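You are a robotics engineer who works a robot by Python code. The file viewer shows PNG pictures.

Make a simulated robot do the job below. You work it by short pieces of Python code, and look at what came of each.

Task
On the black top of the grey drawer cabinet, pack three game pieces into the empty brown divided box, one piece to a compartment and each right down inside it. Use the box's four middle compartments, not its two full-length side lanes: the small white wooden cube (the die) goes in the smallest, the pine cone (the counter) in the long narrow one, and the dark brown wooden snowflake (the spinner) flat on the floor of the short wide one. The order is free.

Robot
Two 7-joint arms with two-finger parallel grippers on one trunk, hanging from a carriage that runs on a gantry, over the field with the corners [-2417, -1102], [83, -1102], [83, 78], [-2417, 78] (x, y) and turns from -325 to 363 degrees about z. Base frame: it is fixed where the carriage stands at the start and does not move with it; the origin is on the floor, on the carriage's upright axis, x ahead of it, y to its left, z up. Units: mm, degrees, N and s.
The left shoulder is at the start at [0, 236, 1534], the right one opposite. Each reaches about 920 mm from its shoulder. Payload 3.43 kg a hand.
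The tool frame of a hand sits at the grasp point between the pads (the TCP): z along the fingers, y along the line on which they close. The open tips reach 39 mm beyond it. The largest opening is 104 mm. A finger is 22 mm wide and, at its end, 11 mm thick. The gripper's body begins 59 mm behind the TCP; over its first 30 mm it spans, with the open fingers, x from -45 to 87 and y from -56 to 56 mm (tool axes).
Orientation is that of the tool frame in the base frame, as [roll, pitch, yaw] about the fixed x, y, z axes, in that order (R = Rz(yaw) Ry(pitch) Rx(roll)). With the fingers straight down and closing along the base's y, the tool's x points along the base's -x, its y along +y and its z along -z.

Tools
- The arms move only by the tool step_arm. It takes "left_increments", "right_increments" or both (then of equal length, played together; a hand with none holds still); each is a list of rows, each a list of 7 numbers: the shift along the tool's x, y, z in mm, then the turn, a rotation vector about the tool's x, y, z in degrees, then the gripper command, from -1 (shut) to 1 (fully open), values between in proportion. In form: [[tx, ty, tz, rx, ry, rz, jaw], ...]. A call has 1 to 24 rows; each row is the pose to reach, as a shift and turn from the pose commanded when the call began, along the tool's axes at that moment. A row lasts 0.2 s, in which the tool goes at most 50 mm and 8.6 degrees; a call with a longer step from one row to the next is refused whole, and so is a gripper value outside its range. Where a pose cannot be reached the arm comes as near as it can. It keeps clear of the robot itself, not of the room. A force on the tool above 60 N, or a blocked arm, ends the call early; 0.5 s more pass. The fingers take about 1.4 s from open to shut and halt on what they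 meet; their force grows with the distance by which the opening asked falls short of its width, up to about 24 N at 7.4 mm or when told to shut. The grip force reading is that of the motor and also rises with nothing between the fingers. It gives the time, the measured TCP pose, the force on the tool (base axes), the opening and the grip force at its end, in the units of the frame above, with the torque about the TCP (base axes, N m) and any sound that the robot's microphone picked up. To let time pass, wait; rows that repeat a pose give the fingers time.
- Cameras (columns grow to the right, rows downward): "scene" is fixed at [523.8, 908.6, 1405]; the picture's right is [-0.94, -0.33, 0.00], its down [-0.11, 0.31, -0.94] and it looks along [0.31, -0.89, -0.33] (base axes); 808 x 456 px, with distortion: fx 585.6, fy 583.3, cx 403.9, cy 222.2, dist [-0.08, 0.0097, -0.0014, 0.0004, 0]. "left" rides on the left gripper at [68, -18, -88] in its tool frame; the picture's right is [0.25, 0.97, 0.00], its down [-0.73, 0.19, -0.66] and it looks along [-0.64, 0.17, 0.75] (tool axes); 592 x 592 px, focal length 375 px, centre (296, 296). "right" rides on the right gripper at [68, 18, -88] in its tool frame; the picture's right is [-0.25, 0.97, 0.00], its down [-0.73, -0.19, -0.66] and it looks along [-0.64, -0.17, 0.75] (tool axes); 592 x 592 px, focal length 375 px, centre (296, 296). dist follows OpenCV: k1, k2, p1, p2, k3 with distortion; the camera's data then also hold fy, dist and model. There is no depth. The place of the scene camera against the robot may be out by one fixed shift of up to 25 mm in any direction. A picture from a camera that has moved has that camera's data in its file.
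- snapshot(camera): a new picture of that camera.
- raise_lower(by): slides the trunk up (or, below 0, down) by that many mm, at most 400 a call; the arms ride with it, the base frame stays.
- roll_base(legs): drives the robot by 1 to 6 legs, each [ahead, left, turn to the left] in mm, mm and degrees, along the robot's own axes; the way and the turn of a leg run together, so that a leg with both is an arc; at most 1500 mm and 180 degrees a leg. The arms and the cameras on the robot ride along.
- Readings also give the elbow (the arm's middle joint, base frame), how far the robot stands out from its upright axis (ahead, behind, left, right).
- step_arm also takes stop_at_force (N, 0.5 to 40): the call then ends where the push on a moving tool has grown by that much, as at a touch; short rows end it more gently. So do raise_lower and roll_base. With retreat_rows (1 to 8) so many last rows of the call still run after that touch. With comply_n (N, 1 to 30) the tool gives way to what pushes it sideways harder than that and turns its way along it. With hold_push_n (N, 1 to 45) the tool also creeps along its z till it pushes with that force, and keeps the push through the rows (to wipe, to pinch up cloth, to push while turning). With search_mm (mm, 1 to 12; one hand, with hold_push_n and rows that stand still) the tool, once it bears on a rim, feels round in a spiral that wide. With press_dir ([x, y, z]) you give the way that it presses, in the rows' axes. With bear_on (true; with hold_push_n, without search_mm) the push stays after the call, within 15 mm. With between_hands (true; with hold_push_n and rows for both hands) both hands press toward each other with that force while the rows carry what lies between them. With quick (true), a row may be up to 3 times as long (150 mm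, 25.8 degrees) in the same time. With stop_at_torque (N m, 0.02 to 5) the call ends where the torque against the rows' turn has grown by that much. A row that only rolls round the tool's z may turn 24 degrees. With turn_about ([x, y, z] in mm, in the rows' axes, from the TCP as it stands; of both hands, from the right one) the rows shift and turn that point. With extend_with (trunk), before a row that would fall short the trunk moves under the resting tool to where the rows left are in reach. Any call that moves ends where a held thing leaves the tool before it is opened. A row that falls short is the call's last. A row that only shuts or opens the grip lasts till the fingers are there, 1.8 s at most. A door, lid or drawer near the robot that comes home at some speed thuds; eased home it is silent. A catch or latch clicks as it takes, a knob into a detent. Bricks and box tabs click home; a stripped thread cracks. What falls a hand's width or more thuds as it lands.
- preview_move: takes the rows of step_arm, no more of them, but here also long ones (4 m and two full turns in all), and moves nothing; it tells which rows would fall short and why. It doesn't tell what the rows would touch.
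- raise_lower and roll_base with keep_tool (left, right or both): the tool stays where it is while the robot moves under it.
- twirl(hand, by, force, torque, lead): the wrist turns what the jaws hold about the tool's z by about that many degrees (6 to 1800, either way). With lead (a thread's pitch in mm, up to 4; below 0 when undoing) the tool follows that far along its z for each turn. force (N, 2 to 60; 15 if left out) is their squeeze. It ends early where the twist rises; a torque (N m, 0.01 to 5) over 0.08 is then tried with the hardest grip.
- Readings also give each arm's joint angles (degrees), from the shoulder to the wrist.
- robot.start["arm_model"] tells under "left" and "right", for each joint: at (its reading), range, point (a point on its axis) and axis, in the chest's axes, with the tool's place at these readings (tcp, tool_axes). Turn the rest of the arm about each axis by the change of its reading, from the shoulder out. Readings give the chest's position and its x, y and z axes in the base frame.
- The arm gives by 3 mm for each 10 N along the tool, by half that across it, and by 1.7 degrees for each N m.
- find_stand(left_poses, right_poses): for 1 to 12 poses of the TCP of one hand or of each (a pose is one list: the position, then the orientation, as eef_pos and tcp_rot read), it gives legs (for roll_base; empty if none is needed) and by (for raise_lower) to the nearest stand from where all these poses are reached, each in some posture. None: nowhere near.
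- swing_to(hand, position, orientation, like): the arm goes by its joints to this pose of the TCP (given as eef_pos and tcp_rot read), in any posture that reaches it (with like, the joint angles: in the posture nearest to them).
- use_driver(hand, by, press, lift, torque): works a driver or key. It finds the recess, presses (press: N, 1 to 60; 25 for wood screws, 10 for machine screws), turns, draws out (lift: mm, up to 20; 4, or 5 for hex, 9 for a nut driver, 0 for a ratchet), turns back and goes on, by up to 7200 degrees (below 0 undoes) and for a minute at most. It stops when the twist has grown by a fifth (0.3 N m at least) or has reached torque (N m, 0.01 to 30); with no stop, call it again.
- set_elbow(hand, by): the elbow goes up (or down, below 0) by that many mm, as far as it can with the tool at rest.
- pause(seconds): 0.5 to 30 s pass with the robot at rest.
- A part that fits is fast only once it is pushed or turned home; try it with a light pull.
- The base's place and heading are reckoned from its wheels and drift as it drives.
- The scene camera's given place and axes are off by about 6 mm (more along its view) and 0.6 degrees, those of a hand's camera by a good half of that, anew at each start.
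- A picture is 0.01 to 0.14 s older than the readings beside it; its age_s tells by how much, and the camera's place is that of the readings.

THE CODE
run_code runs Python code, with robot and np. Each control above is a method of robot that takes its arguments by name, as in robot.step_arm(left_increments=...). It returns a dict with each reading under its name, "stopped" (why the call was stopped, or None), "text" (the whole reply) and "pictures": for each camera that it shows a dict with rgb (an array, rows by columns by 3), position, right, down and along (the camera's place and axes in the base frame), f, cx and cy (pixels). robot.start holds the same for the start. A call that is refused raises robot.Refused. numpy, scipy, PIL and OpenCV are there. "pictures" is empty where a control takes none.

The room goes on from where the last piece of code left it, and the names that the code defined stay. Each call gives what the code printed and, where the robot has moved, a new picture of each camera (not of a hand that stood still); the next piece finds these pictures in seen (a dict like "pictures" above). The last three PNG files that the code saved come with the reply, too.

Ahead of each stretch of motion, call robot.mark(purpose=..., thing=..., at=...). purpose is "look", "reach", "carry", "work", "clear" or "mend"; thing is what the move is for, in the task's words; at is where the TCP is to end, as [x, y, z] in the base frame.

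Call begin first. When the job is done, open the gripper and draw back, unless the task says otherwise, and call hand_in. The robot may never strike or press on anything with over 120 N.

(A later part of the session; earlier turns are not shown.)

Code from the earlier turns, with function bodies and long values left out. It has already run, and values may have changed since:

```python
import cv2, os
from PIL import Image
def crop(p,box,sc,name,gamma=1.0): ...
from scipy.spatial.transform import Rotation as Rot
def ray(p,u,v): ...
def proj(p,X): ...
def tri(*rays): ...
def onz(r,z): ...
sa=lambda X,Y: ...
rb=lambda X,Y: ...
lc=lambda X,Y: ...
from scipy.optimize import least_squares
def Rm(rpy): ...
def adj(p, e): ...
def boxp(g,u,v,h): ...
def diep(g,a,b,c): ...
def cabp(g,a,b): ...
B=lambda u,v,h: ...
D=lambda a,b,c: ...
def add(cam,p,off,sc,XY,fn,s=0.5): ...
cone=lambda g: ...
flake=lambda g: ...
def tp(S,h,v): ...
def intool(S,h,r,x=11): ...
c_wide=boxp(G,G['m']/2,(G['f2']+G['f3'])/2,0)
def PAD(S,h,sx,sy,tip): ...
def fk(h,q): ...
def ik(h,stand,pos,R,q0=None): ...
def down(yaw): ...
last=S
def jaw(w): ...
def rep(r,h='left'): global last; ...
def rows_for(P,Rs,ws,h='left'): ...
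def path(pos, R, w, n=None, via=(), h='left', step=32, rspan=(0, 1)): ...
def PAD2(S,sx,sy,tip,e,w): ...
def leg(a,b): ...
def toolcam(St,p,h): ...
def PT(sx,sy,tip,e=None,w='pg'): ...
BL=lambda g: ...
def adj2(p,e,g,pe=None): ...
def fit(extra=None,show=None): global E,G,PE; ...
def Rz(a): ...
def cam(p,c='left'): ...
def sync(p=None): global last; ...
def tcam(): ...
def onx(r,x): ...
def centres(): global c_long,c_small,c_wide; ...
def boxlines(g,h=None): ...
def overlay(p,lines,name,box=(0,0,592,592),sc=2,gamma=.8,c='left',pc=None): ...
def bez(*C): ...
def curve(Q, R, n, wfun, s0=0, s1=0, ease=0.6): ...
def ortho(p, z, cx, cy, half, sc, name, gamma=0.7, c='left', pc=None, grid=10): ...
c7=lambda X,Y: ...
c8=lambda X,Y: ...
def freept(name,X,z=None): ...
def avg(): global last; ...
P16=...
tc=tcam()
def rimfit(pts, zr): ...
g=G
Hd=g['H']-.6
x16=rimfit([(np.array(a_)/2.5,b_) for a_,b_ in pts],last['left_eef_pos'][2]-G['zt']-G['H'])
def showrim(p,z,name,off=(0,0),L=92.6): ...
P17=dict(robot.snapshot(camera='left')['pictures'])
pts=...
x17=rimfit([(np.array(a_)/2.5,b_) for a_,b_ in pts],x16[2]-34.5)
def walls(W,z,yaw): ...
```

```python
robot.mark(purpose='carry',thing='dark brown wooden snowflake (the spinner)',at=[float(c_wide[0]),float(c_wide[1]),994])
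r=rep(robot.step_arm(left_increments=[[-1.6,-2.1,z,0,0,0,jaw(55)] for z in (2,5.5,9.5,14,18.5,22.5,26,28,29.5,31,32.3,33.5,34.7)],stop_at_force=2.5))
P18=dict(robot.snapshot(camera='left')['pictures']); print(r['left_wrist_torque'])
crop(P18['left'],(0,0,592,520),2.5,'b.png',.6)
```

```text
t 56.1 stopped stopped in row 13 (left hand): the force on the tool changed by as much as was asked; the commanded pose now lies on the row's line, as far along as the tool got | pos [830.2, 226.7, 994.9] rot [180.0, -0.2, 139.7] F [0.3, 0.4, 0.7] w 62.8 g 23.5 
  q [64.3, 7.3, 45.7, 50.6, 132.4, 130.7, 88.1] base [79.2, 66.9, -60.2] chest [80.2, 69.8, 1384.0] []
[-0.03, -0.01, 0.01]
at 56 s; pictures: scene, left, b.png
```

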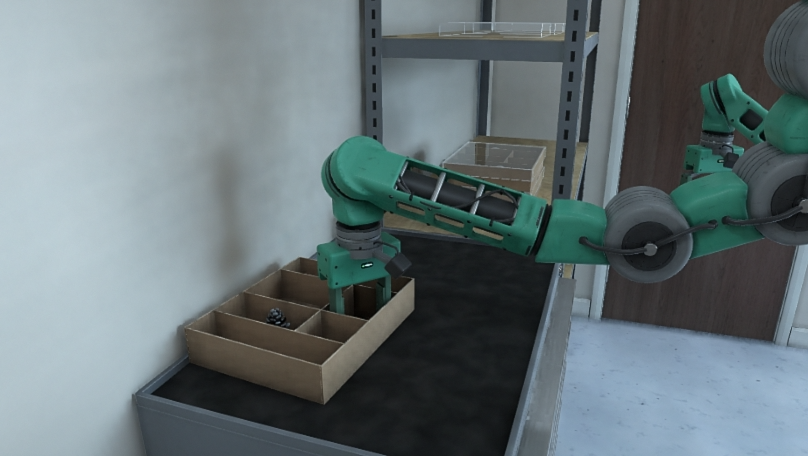

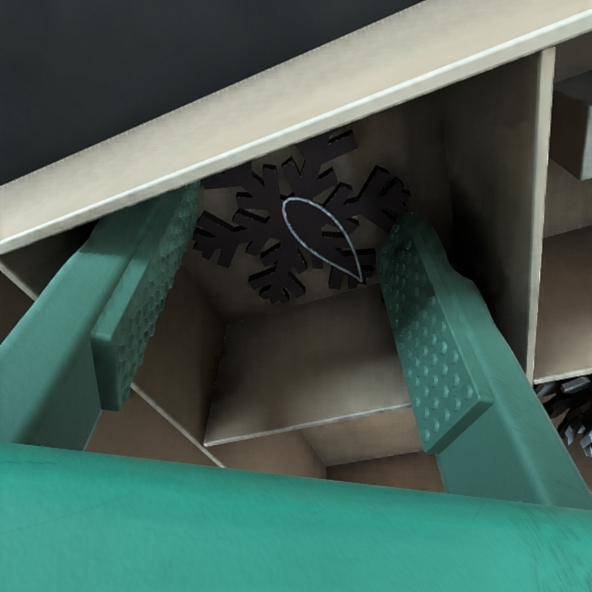

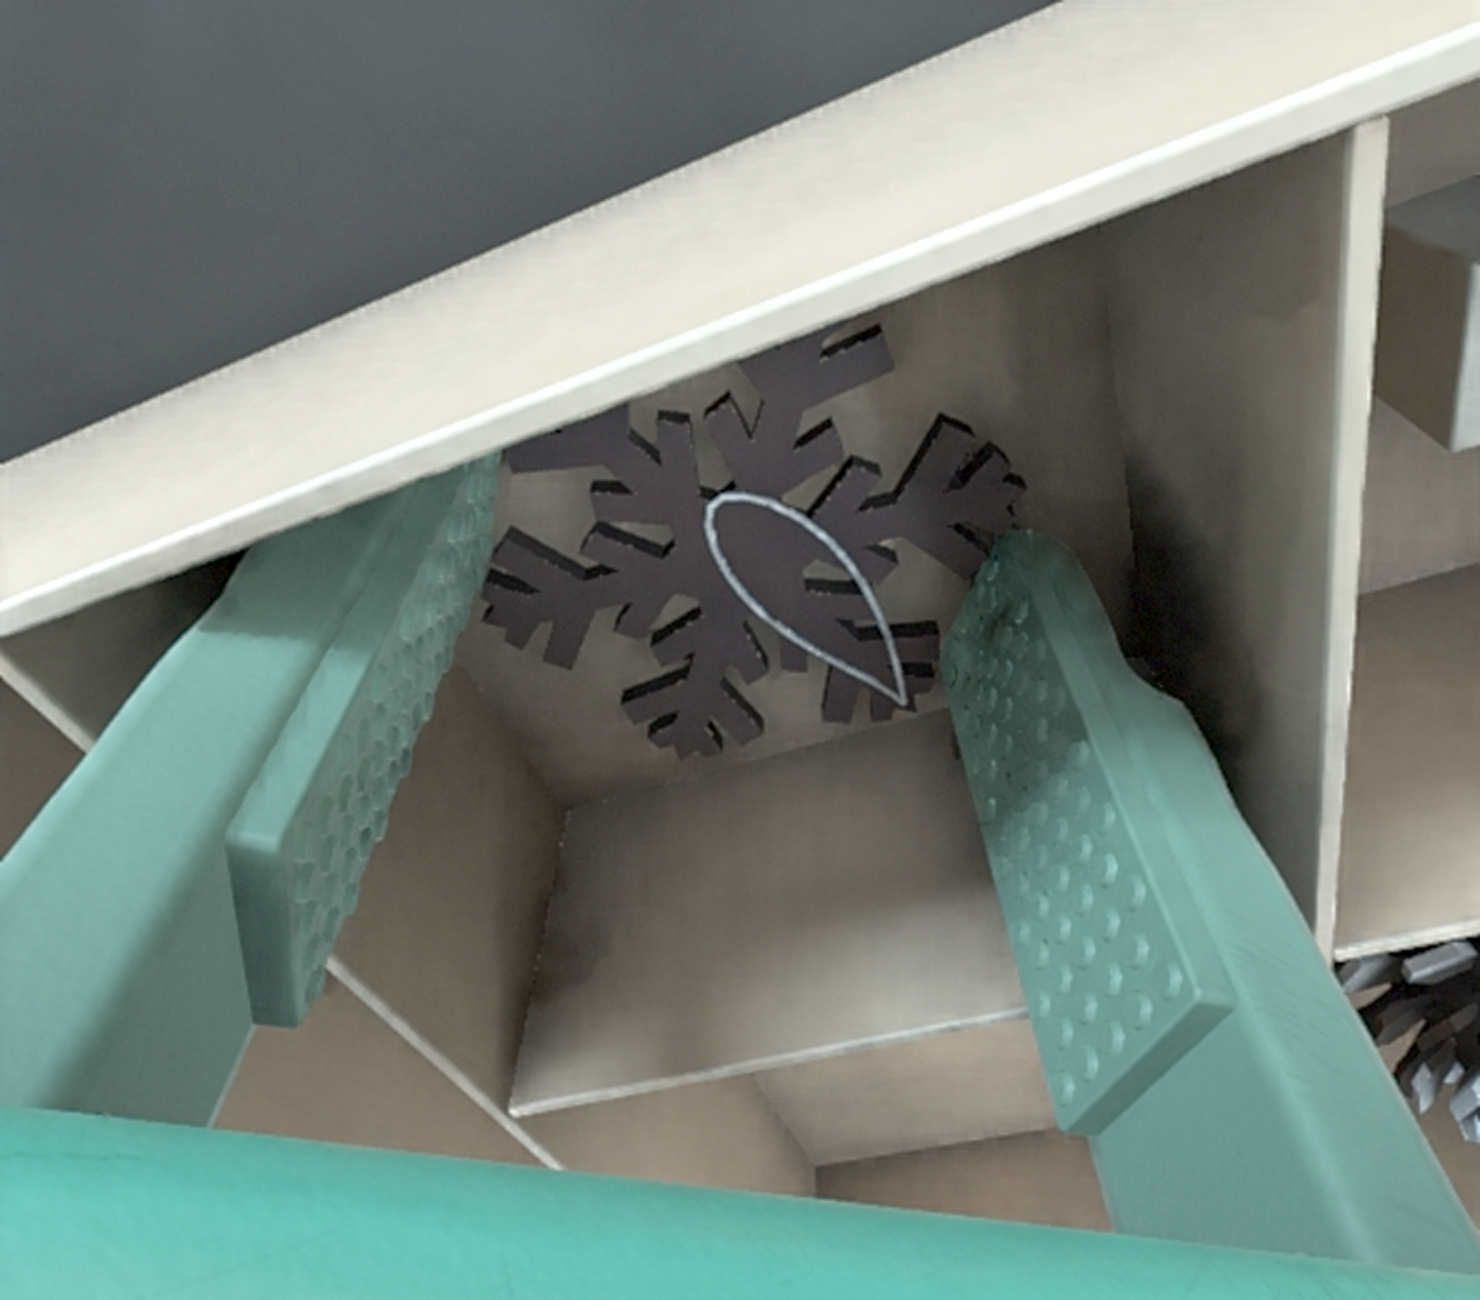

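```python
print(avg())
pts=[((1371,122),(1.2,g['f2'],Hd)),((505,1115),(g['m'],g['f3'],Hd)),((1325,955),(g['m'],g['f2'],Hd)),((817,1166),(g['W']-1,g['f3']+.8,3.2)),((570,808),(g['m']-.8,g['f3']+.8,3.2))]
x18=rimfit([(np.array(a_)/2.5,b_) for a_,b_ in pts],x17[2]-31)
walls({'f3':[(5,666),(90,745),(330,963),(550,1163)],'f2':[(1371,130),(1350,550),(1326,940)],'m':[(530,1110),(1020,1015),(1470,927)],'front inner':[(100,603),(700,382),(1300,153)]},x18[2]+.6,x18[3])
```

```text
now [828.1 227.9 994.4] [179.8  -0.1 139.7]
[829.1 227.3 994.6]
centre in tool [1.53, 1.22, -20.22, -34.98, 0.03, -0.13] [ 0.2 -0.4  0.8 -1.1 -0.7  0.9  0.5 -0.7 -1.   1.7  0.8  0.1 -0.5]
f3 [[-36.5, -45.9], [-28.0, -46.2], [3.9, -46.4], [52.3, -46.9]]
f2 [[-37.9, 48.9], [-11.8, 49.1], [34.8, 49.1]]
m [[38.4, -42.3], [37.9, 18.4], [37.3, 62.1]]
front inner [[-38.4, -34.7], [-38.0, 11.8], [-38.1, 45.5]]
at 56 s; pictures: none, as the robot has not moved
```

```python
robot.mark(purpose='clear',thing='dark brown wooden snowflake (the spinner)',at=[829,228,1065])
r=rep(robot.step_arm(left_increments=[[0,0,0,0,0,0,jaw(66)]]+[[.3,.3,-z,0,0,0,jaw(66)] for z in (2,8,20,36,55,70)]))
```

```text
t 58.4 stopped None | pos [831.6, 225.9, 1064.4] rot [180.0, -0.2, 139.7] F [-0.9, 0.0, 0.4] w 65.6 g 0.0 
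  q [64.3, 7.5, 54.7, 48.4, 123.2, 143.6, 78.8] base [79.2, 66.9, -60.2] chest [80.0, 69.8, 1384.0] []
at 58 s; pictures: scene, left
```

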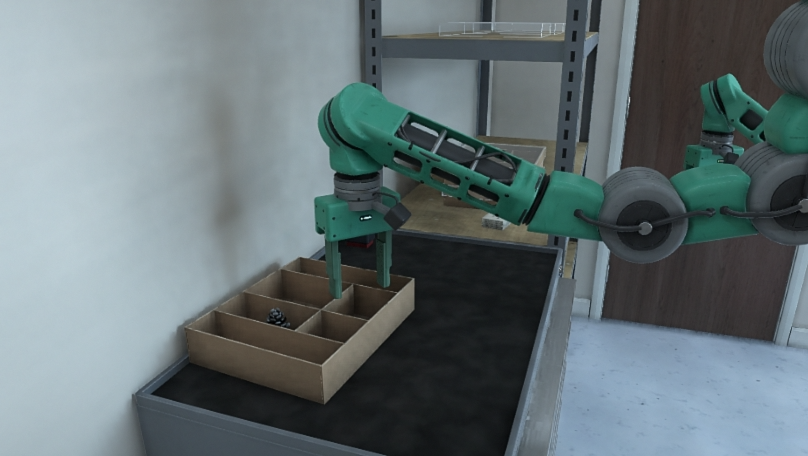

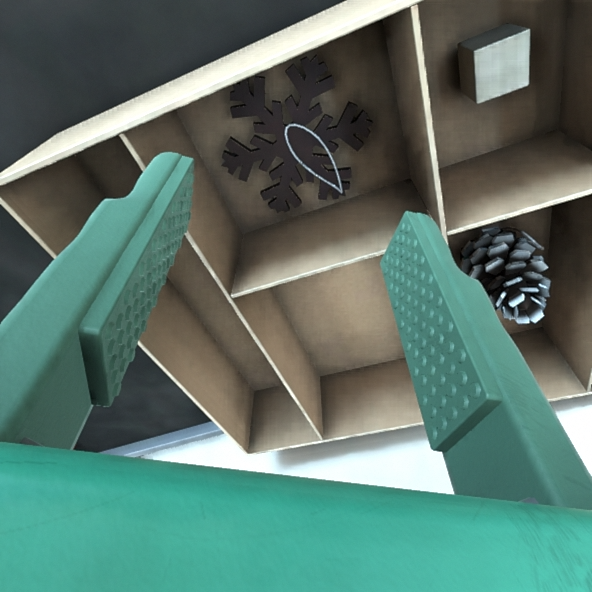

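```python
P19=dict(seen); p0=avg()
rows=path([760,240,1150],down(G['byaw']-35),104,n=6,via=[p0+[-5,0,55]])
pv=robot.preview_move(left_increments=rows)['text']; print(pv)
if pv.startswith('every'):
    robot.mark(purpose='clear',thing='brown divided box',at=[760,240,1150])
    r=rep(robot.step_arm(left_increments=rows))
ps=robot.snapshot(camera='scene')['pictures']['scene']; ps['pre']=True
overlay(ps,boxlines(G),'a.png',(170,190,530,420),4,.7,'scene')
_=ortho(P19['left'],G['zt']+3.2+G['th'],829,228,55,9,'b.png',.6)
```

```text
now [ 829.   228.4 1064.7] [179.9  -0.2 139.8]
every row is in reach
t 60.1 stopped None | pos [759.1, 239.0, 1149.2] rot [179.9, -0.1, 139.7] F [-1.0, -0.7, 0.1] w 103.5 g 0.0 
  q [66.4, -13.8, 88.8, 42.6, 106.9, 162.5, 60.4] base [79.2, 66.9, -60.2] chest [80.2, 69.8, 1384.1] []
at 60 s; pictures: scene, left, a.png, b.png
```

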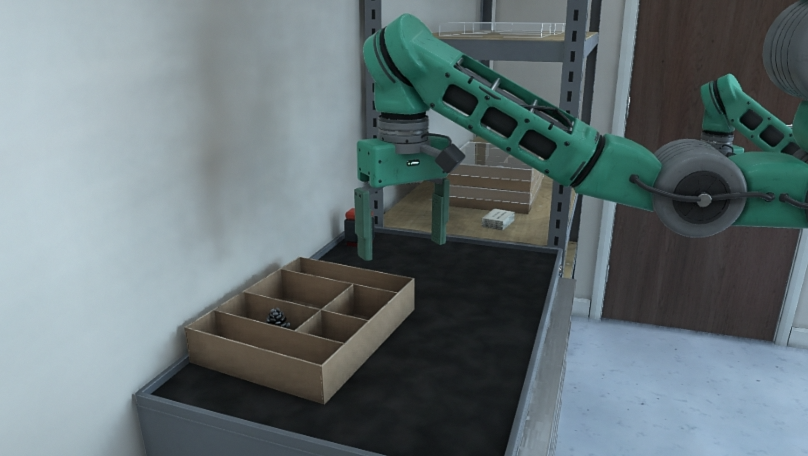

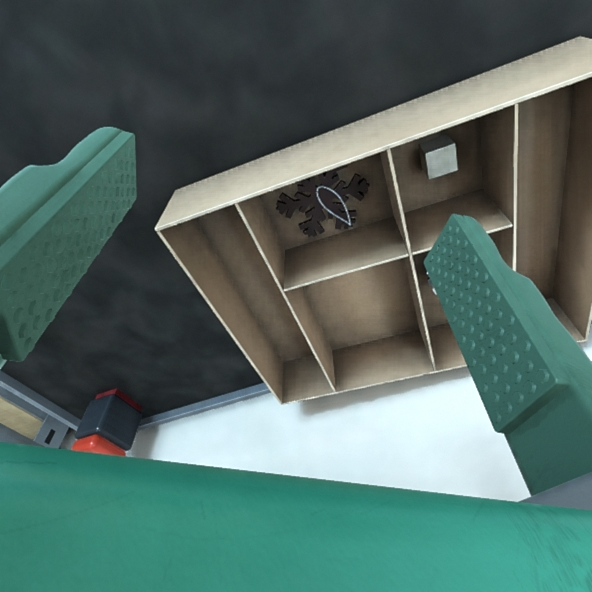

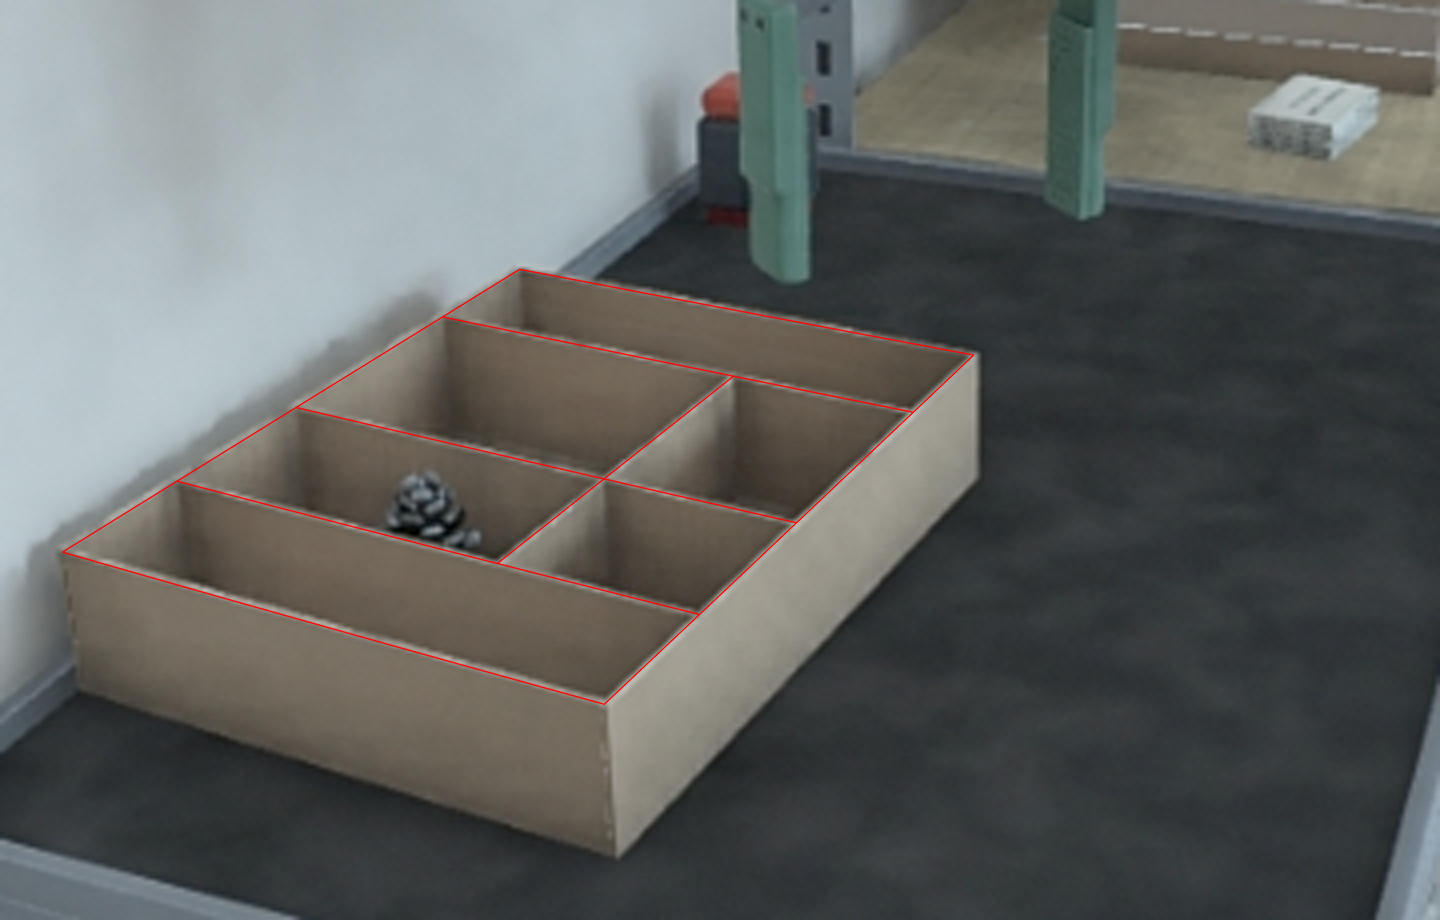

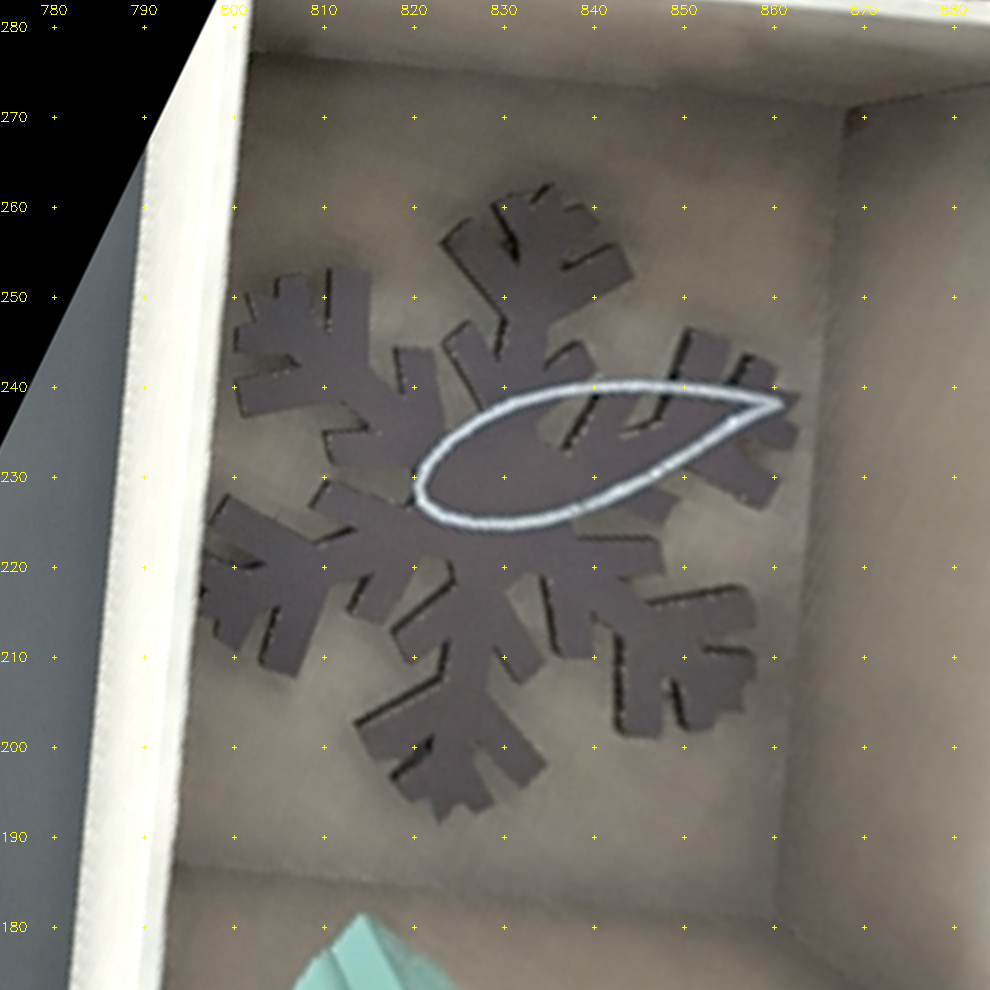

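Request:
hand_in()

```text
Handed in.
```

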